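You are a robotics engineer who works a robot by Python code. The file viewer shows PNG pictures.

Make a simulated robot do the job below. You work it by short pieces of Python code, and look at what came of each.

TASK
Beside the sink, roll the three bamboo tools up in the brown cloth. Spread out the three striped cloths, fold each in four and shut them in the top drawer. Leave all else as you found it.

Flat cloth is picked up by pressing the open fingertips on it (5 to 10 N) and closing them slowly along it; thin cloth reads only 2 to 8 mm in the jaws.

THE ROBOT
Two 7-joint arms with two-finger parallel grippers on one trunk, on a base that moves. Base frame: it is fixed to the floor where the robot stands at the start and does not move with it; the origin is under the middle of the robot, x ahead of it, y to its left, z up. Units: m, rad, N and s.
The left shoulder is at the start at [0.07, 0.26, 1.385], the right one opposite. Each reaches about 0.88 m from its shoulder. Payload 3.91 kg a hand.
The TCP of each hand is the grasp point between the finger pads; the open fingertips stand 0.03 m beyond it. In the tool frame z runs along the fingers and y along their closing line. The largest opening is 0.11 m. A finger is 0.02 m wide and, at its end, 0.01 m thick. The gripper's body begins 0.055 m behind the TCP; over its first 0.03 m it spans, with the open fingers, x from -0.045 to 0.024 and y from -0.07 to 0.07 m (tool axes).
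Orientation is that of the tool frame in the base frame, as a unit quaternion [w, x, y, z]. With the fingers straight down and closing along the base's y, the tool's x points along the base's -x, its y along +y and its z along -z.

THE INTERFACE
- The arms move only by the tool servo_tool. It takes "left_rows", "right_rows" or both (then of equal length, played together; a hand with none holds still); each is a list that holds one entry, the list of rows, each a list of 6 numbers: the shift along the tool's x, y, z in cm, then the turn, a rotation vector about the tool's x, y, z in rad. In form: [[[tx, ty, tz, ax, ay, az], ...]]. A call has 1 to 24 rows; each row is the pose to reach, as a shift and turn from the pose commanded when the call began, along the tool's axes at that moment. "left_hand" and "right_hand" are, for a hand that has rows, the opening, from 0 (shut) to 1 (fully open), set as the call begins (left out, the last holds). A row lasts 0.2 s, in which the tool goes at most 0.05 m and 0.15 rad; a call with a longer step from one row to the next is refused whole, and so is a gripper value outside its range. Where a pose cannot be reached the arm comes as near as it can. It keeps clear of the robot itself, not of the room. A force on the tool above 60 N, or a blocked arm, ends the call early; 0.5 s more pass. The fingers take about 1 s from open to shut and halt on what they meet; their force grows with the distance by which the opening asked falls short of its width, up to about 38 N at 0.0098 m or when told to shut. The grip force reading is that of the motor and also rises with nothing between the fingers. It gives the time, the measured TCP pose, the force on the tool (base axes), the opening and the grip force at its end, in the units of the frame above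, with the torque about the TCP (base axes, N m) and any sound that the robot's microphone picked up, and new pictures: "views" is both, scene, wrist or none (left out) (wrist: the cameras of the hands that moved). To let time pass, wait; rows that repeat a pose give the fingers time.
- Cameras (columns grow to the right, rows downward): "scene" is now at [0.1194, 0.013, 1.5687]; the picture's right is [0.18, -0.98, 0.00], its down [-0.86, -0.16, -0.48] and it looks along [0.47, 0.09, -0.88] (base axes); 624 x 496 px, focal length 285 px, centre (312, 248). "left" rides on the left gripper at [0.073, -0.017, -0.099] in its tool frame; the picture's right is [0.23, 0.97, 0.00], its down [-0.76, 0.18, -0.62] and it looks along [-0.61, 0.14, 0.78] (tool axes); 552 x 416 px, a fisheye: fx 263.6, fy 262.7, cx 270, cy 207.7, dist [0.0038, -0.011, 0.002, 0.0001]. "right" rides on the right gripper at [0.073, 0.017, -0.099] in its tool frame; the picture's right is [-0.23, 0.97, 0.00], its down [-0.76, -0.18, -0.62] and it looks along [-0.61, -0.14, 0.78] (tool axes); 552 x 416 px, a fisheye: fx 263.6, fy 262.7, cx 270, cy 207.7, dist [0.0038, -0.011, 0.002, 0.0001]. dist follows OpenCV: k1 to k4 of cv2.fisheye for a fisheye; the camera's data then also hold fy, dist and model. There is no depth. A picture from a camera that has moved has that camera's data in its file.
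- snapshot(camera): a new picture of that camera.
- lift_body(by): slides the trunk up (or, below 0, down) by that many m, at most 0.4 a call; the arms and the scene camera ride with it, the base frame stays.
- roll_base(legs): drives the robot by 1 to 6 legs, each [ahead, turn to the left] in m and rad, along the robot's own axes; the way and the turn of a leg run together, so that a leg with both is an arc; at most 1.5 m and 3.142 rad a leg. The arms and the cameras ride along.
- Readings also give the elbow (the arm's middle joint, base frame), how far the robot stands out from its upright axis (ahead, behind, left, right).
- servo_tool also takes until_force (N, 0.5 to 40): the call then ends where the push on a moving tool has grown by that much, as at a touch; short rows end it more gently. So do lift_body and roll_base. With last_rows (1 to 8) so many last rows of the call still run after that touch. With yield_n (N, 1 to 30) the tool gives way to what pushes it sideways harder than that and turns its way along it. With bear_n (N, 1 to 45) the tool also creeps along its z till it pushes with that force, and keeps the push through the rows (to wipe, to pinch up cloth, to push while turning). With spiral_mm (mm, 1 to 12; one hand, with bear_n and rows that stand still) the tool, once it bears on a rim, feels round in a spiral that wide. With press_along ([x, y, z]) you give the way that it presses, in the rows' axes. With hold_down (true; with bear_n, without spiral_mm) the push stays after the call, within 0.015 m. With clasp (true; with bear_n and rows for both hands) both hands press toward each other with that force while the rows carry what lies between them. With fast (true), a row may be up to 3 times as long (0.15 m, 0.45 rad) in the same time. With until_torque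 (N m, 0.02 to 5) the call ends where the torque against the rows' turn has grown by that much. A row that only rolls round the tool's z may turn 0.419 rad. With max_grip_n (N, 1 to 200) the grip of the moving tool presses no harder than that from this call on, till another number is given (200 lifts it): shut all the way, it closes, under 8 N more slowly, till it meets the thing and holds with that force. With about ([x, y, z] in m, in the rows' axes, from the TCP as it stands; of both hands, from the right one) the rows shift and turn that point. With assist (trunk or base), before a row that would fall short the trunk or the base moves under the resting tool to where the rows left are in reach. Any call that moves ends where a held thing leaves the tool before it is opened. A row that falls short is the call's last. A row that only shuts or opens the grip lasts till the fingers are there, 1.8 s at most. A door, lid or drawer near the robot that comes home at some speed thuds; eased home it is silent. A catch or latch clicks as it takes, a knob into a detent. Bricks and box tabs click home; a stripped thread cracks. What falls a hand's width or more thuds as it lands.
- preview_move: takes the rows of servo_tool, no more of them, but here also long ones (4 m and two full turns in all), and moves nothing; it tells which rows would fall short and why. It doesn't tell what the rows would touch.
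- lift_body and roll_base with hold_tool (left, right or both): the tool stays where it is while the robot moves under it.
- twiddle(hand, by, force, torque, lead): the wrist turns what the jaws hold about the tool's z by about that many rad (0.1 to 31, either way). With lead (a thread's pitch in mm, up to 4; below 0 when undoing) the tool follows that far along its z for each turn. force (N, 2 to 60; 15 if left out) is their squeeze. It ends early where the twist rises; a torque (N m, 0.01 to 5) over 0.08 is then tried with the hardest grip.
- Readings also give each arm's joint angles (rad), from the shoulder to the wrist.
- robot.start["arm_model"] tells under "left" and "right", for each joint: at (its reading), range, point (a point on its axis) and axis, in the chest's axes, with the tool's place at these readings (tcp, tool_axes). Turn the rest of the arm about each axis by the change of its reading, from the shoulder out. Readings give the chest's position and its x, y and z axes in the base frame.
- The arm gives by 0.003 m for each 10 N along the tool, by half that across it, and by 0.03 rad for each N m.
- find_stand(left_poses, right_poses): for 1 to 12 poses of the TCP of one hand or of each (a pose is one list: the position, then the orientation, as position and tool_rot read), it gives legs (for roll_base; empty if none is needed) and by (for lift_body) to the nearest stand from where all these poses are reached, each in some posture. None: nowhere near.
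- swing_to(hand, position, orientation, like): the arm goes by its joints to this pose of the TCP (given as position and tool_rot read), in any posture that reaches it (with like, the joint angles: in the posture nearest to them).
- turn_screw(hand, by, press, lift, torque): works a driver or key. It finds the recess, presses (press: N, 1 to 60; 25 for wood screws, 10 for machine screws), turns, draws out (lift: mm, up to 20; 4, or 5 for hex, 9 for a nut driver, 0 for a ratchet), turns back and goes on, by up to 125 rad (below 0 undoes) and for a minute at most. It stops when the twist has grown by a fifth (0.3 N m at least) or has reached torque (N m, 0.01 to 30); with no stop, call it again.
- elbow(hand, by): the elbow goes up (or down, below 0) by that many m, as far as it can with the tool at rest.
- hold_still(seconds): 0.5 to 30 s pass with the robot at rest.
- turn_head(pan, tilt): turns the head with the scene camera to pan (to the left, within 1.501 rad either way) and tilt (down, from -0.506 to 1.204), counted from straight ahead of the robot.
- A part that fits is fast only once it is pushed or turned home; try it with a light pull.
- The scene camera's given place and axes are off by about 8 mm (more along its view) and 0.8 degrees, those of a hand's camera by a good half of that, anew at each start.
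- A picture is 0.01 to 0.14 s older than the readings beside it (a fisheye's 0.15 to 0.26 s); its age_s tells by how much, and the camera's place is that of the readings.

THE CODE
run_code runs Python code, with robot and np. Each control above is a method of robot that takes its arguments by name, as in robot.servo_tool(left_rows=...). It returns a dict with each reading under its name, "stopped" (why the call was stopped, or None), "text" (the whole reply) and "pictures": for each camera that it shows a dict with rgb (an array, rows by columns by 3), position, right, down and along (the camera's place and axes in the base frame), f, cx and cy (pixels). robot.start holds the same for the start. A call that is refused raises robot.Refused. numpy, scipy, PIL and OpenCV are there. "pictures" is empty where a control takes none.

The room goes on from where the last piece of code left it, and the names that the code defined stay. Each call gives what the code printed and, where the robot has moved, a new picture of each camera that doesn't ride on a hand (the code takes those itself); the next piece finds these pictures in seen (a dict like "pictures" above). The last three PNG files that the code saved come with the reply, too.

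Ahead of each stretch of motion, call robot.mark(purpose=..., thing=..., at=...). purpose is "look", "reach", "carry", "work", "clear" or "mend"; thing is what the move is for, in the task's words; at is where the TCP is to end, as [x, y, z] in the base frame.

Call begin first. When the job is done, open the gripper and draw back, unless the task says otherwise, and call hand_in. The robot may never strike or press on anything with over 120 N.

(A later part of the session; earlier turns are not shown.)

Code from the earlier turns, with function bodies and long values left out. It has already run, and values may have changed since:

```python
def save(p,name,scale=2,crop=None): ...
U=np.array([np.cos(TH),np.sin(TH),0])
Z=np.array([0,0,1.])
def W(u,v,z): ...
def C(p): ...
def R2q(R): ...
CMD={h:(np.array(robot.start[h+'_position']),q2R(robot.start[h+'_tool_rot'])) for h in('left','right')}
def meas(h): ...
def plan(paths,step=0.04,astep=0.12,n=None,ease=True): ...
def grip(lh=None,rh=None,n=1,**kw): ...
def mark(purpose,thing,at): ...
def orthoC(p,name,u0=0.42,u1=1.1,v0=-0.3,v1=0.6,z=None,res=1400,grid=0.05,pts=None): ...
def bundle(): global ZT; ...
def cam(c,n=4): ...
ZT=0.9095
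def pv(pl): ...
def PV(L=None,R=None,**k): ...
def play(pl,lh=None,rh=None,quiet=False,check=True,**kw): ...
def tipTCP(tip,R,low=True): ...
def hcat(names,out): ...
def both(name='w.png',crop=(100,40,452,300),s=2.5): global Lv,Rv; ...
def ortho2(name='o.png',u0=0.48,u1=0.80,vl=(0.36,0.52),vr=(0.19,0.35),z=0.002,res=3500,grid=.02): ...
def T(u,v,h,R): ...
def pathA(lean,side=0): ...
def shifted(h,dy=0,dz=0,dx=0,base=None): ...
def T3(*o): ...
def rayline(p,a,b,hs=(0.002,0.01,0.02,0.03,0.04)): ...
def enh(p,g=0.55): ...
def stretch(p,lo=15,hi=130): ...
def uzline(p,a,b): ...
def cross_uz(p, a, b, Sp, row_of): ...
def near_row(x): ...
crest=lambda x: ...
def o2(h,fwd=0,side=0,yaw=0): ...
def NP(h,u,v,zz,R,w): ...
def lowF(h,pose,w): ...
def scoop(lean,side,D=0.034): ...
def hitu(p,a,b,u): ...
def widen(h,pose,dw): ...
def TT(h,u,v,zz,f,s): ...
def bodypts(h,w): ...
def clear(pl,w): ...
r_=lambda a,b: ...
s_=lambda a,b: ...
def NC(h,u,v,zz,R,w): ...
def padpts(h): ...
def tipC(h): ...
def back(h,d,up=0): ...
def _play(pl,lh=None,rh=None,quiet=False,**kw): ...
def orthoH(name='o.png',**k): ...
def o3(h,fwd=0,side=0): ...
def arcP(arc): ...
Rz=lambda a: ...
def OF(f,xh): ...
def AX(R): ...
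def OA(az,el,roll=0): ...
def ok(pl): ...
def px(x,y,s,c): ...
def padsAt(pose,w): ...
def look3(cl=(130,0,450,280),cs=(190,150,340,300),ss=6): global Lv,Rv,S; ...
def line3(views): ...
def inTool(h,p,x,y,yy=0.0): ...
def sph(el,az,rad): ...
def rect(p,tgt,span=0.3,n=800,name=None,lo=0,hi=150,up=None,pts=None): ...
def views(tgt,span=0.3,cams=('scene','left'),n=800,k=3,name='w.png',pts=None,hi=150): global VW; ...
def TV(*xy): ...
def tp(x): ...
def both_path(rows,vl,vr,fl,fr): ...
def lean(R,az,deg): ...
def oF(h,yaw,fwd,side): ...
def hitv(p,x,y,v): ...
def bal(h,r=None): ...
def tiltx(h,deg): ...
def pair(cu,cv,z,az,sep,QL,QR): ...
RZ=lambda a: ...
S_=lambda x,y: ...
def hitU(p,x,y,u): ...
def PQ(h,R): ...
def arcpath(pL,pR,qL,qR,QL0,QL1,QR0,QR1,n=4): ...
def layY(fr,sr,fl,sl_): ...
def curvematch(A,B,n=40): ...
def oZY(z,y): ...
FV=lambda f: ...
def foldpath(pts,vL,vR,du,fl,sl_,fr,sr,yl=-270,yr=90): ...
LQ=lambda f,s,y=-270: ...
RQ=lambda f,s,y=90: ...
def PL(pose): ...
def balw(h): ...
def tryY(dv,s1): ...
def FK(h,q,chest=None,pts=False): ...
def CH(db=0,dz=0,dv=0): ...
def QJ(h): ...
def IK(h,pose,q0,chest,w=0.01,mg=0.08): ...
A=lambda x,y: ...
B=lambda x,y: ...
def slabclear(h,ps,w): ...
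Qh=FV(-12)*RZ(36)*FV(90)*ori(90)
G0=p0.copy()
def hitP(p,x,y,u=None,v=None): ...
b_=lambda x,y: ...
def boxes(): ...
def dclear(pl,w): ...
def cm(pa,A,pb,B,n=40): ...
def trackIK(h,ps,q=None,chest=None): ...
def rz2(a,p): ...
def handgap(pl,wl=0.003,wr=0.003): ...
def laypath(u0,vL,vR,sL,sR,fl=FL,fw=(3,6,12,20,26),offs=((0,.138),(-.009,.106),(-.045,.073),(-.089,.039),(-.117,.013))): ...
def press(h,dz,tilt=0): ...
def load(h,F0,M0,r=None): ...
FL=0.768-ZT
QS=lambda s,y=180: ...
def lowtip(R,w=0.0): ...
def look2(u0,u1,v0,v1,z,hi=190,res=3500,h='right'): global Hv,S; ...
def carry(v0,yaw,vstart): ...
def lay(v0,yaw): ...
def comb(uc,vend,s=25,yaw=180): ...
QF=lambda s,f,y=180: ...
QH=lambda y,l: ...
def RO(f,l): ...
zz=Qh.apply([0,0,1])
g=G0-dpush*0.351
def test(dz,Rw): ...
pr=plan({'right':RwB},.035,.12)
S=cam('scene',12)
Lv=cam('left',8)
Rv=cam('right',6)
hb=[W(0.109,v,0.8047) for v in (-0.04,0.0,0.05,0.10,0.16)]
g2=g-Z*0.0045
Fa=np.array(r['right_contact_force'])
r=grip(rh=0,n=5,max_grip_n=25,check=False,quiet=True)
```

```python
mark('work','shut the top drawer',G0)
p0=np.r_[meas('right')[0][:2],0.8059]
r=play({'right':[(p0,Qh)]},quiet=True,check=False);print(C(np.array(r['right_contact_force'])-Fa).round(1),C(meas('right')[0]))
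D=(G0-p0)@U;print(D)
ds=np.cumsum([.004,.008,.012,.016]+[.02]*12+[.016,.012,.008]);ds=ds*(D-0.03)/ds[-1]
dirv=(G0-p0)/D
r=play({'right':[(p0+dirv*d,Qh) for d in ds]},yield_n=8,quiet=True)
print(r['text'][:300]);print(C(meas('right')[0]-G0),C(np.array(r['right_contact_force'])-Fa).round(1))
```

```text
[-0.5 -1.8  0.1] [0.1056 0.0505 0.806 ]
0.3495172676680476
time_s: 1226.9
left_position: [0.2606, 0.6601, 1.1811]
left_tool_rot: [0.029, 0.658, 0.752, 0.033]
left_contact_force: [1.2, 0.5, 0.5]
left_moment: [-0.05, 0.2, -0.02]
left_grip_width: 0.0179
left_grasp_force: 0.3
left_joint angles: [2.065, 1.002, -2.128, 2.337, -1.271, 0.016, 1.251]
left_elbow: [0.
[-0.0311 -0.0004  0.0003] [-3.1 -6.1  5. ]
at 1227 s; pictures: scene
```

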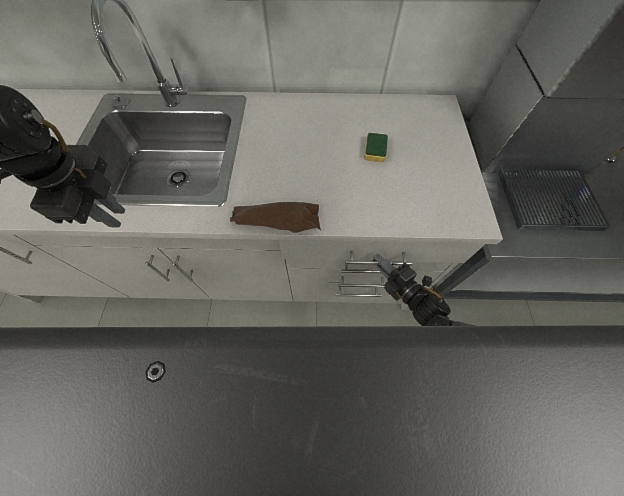

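```python
p1=meas('right')[0];CMD['right']=(p1,Qh)
ds=np.cumsum([.004,.005,.005,.004,.004,.003,.003,.002,.002,.002,.002,.002])
r=play({'right':[(p1+dirv*d,Qh) for d in ds]},yield_n=8,until_force=9,quiet=True)
print(r['stopped']);print([l for l in r['text'].split('\n') if 'sound' in l.lower()]);print(C(meas('right')[0]-G0),C(np.array(r['right_contact_force'])-Fa).round(1))
```

```text
stopped in row 8 (right hand): the force on the tool changed by as much as was asked; the commanded pose now lies on the row's line, as far along as the tool got
[]
[ 0.0001 -0.0004  0.0003] [ 3.6  0.1 -2.9]
at 1229 s; pictures: scene
```

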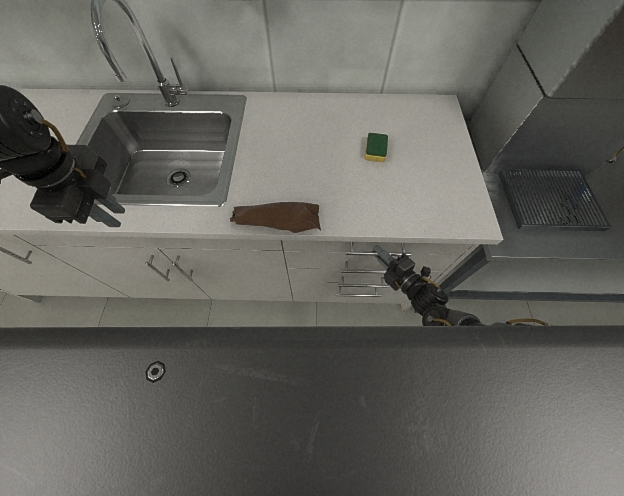

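```python
Rv=cam('right',8);save(stretch(Rv,0,190),'r.png',2.2,(0,0,552,416))
S=cam('scene',8);save(stretch(S,0,170),'s.png',6,(260,225,500,315))
print(r['text'][-900:])
```

```text
26, 2.337, -1.271, 0.016, 1.251]
left_elbow: [0.105, 0.842, 1.506]
right_position: [0.4445, 0.111, 0.806]
right_tool_rot: [-0.609, 0.684, -0.34, 0.215]
right_contact_force: [4.8, 2.1, -2.9]
right_moment: [-0.04, -0.04, 0.1]
right_grip_width: 0.0118
right_grasp_force: 22.5
right_joint angles: [0.253, 0.442, -1.248, 0.887, 0.595, 0.503, -0.583]
right_elbow: [0.152, -0.123, 1.073]
right joints allow a turn about the tool's z of: [5.585, -3.316]
trunk travel left (down, up): [-0.924, 0.016]
robot x, y, heading: [-0.0758, 0.2387, 0.157]
stands out: [0.53, 0.28, 0.64, 0.47]
chest position: [-0.0764, 0.2403, 1.4133]
chest axes: [[0.9871, 0.1602, -0.0009], [-0.1602, 0.9871, -0.0001], [0.0009, 0.0002, 1.0]]
head pan, tilt: [0.002, 1.098]
stopped in row 8 (right hand): the force on the tool changed by as much as was asked; the commanded pose now lies on the row's line, as far along as the tool got
at 1229 s; pictures: r.png, s.png
```

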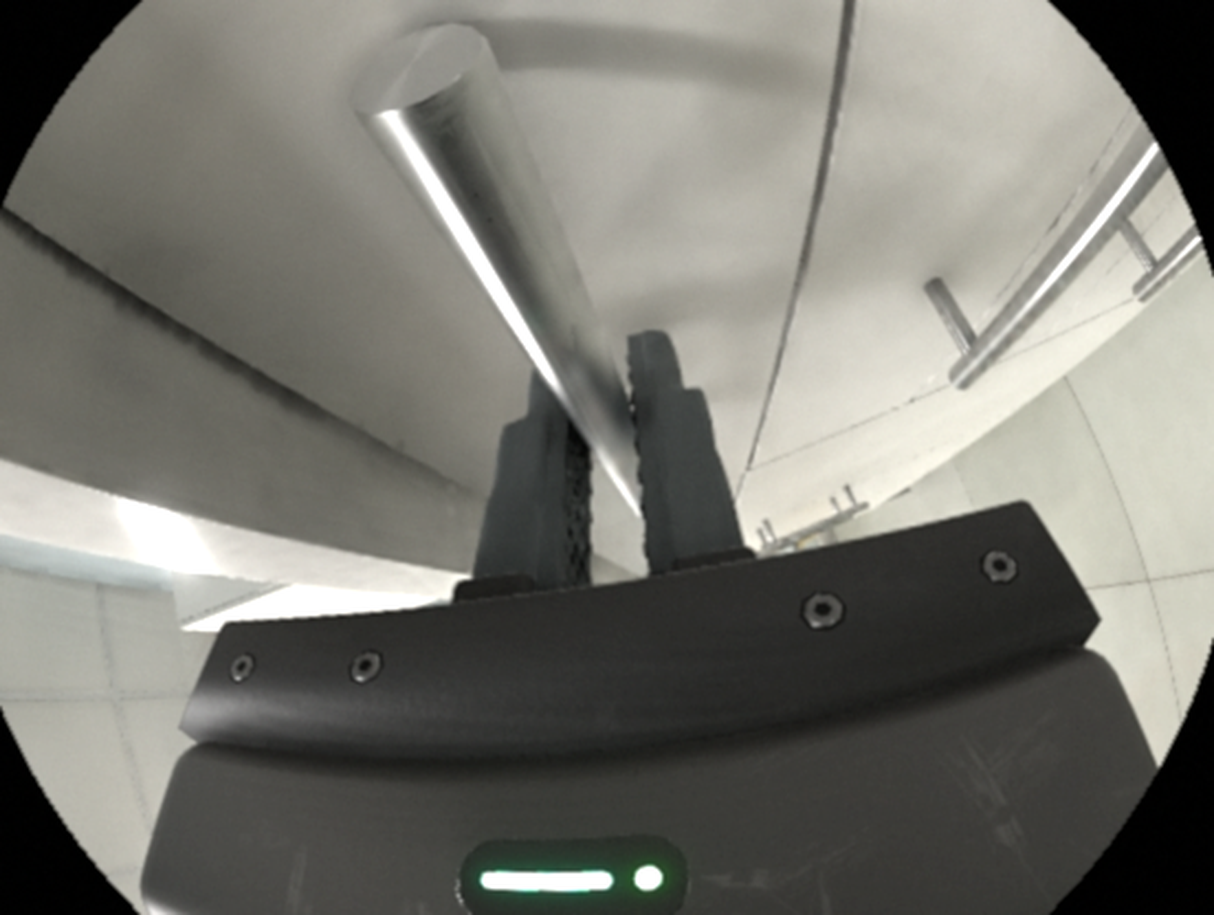

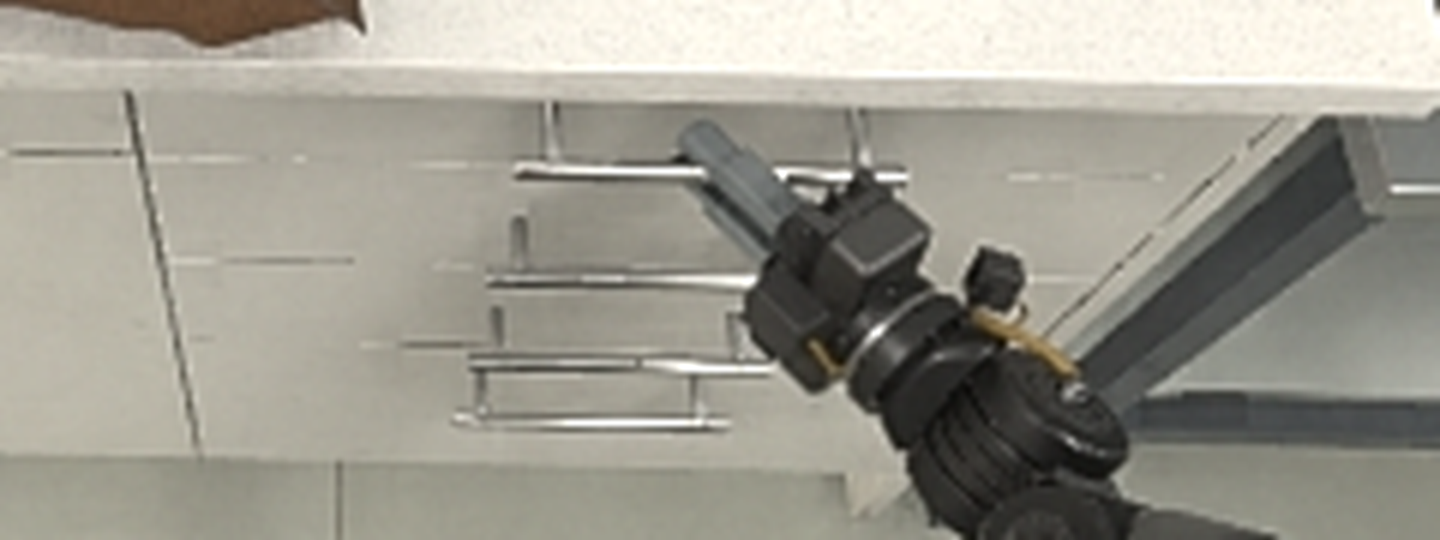

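```python
p1=meas('right')[0];CMD['right']=(p1,Qh)
end=(p1-zz*0.15+Z*0.05,Qh)
mark('clear','top drawer',end[0])
r=grip(rh=0.045,n=1,quiet=True,max_grip_n=200,check=False);print(r['right_grip_width'])
pr=plan({'right':[(p1-zz*0.06,Qh),end]},.03,.12);print(pv(pr)['text'][:100])
r=play({'right':pr['right'][:3]},quiet=True)
n=len(pr['right'])-3
r=play({'right':pr['right'][3:],'left':[CMD['left']]*n},lh=0.11,rh=0.11,quiet=True);print(r['stopped'],r['left_grip_width'],r['right_grip_width'],r['right_contact_force'],C(meas('right')[0]))
S=cam('scene',8);save(stretch(S,0,170),'s.png',3.5,(100,80,560,330))
Rv=cam('right',8);save(stretch(Rv,0,190),'r.png',2,(0,0,552,416))
```

```text
0.0448
every row is in reach
None 0.1098 0.1098 [1.4, 1.8, -0.2] [ 0.3346 -0.0367  0.8811]
at 1233 s; pictures: scene, s.png, r.png
```

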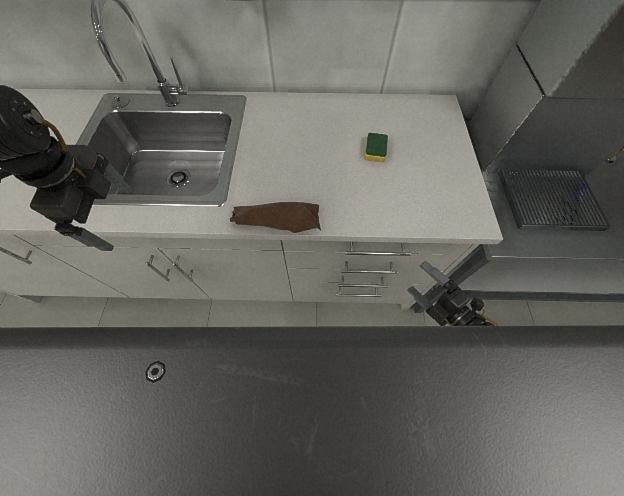

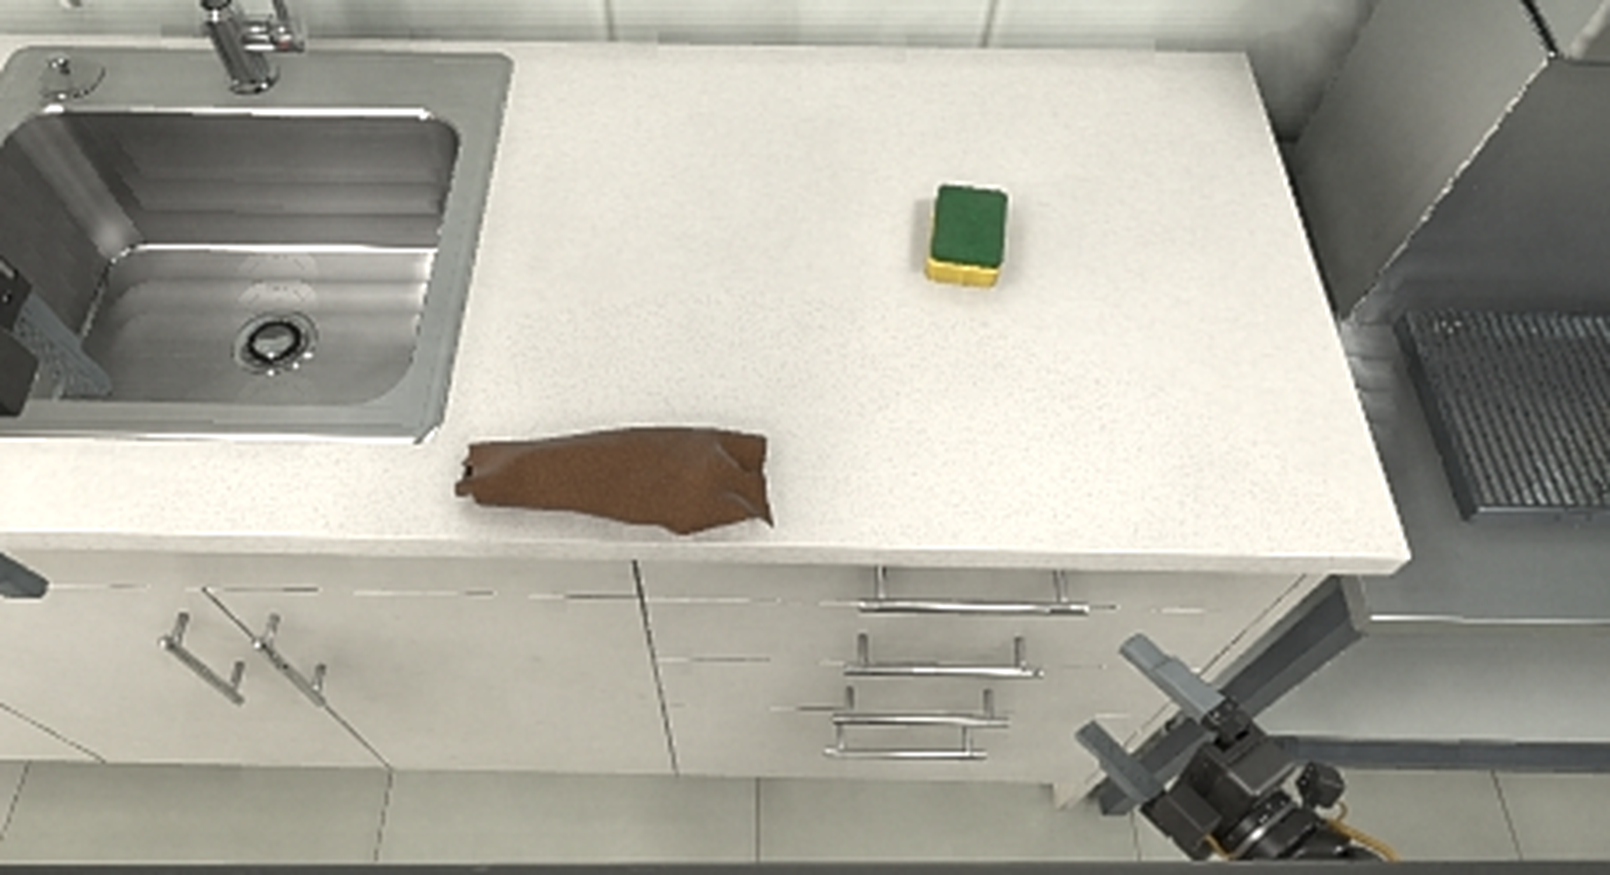

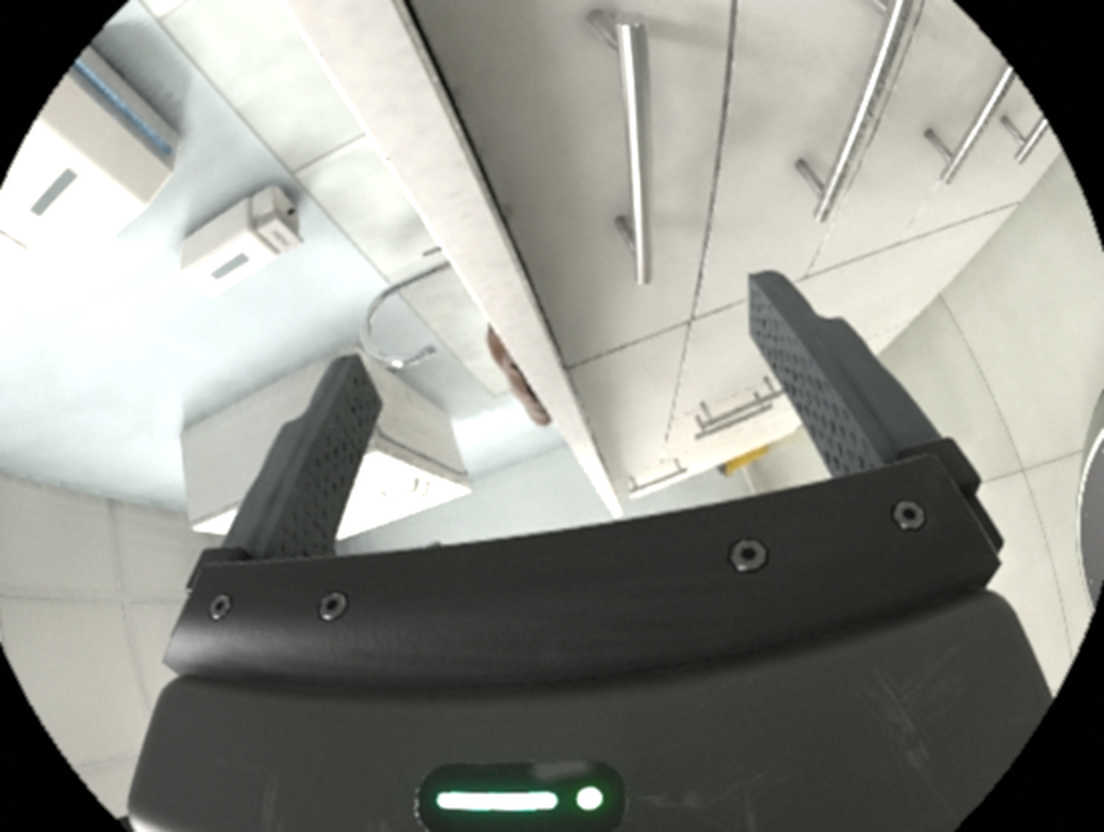

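Request:
hand_in()

```text
Handed in.
```

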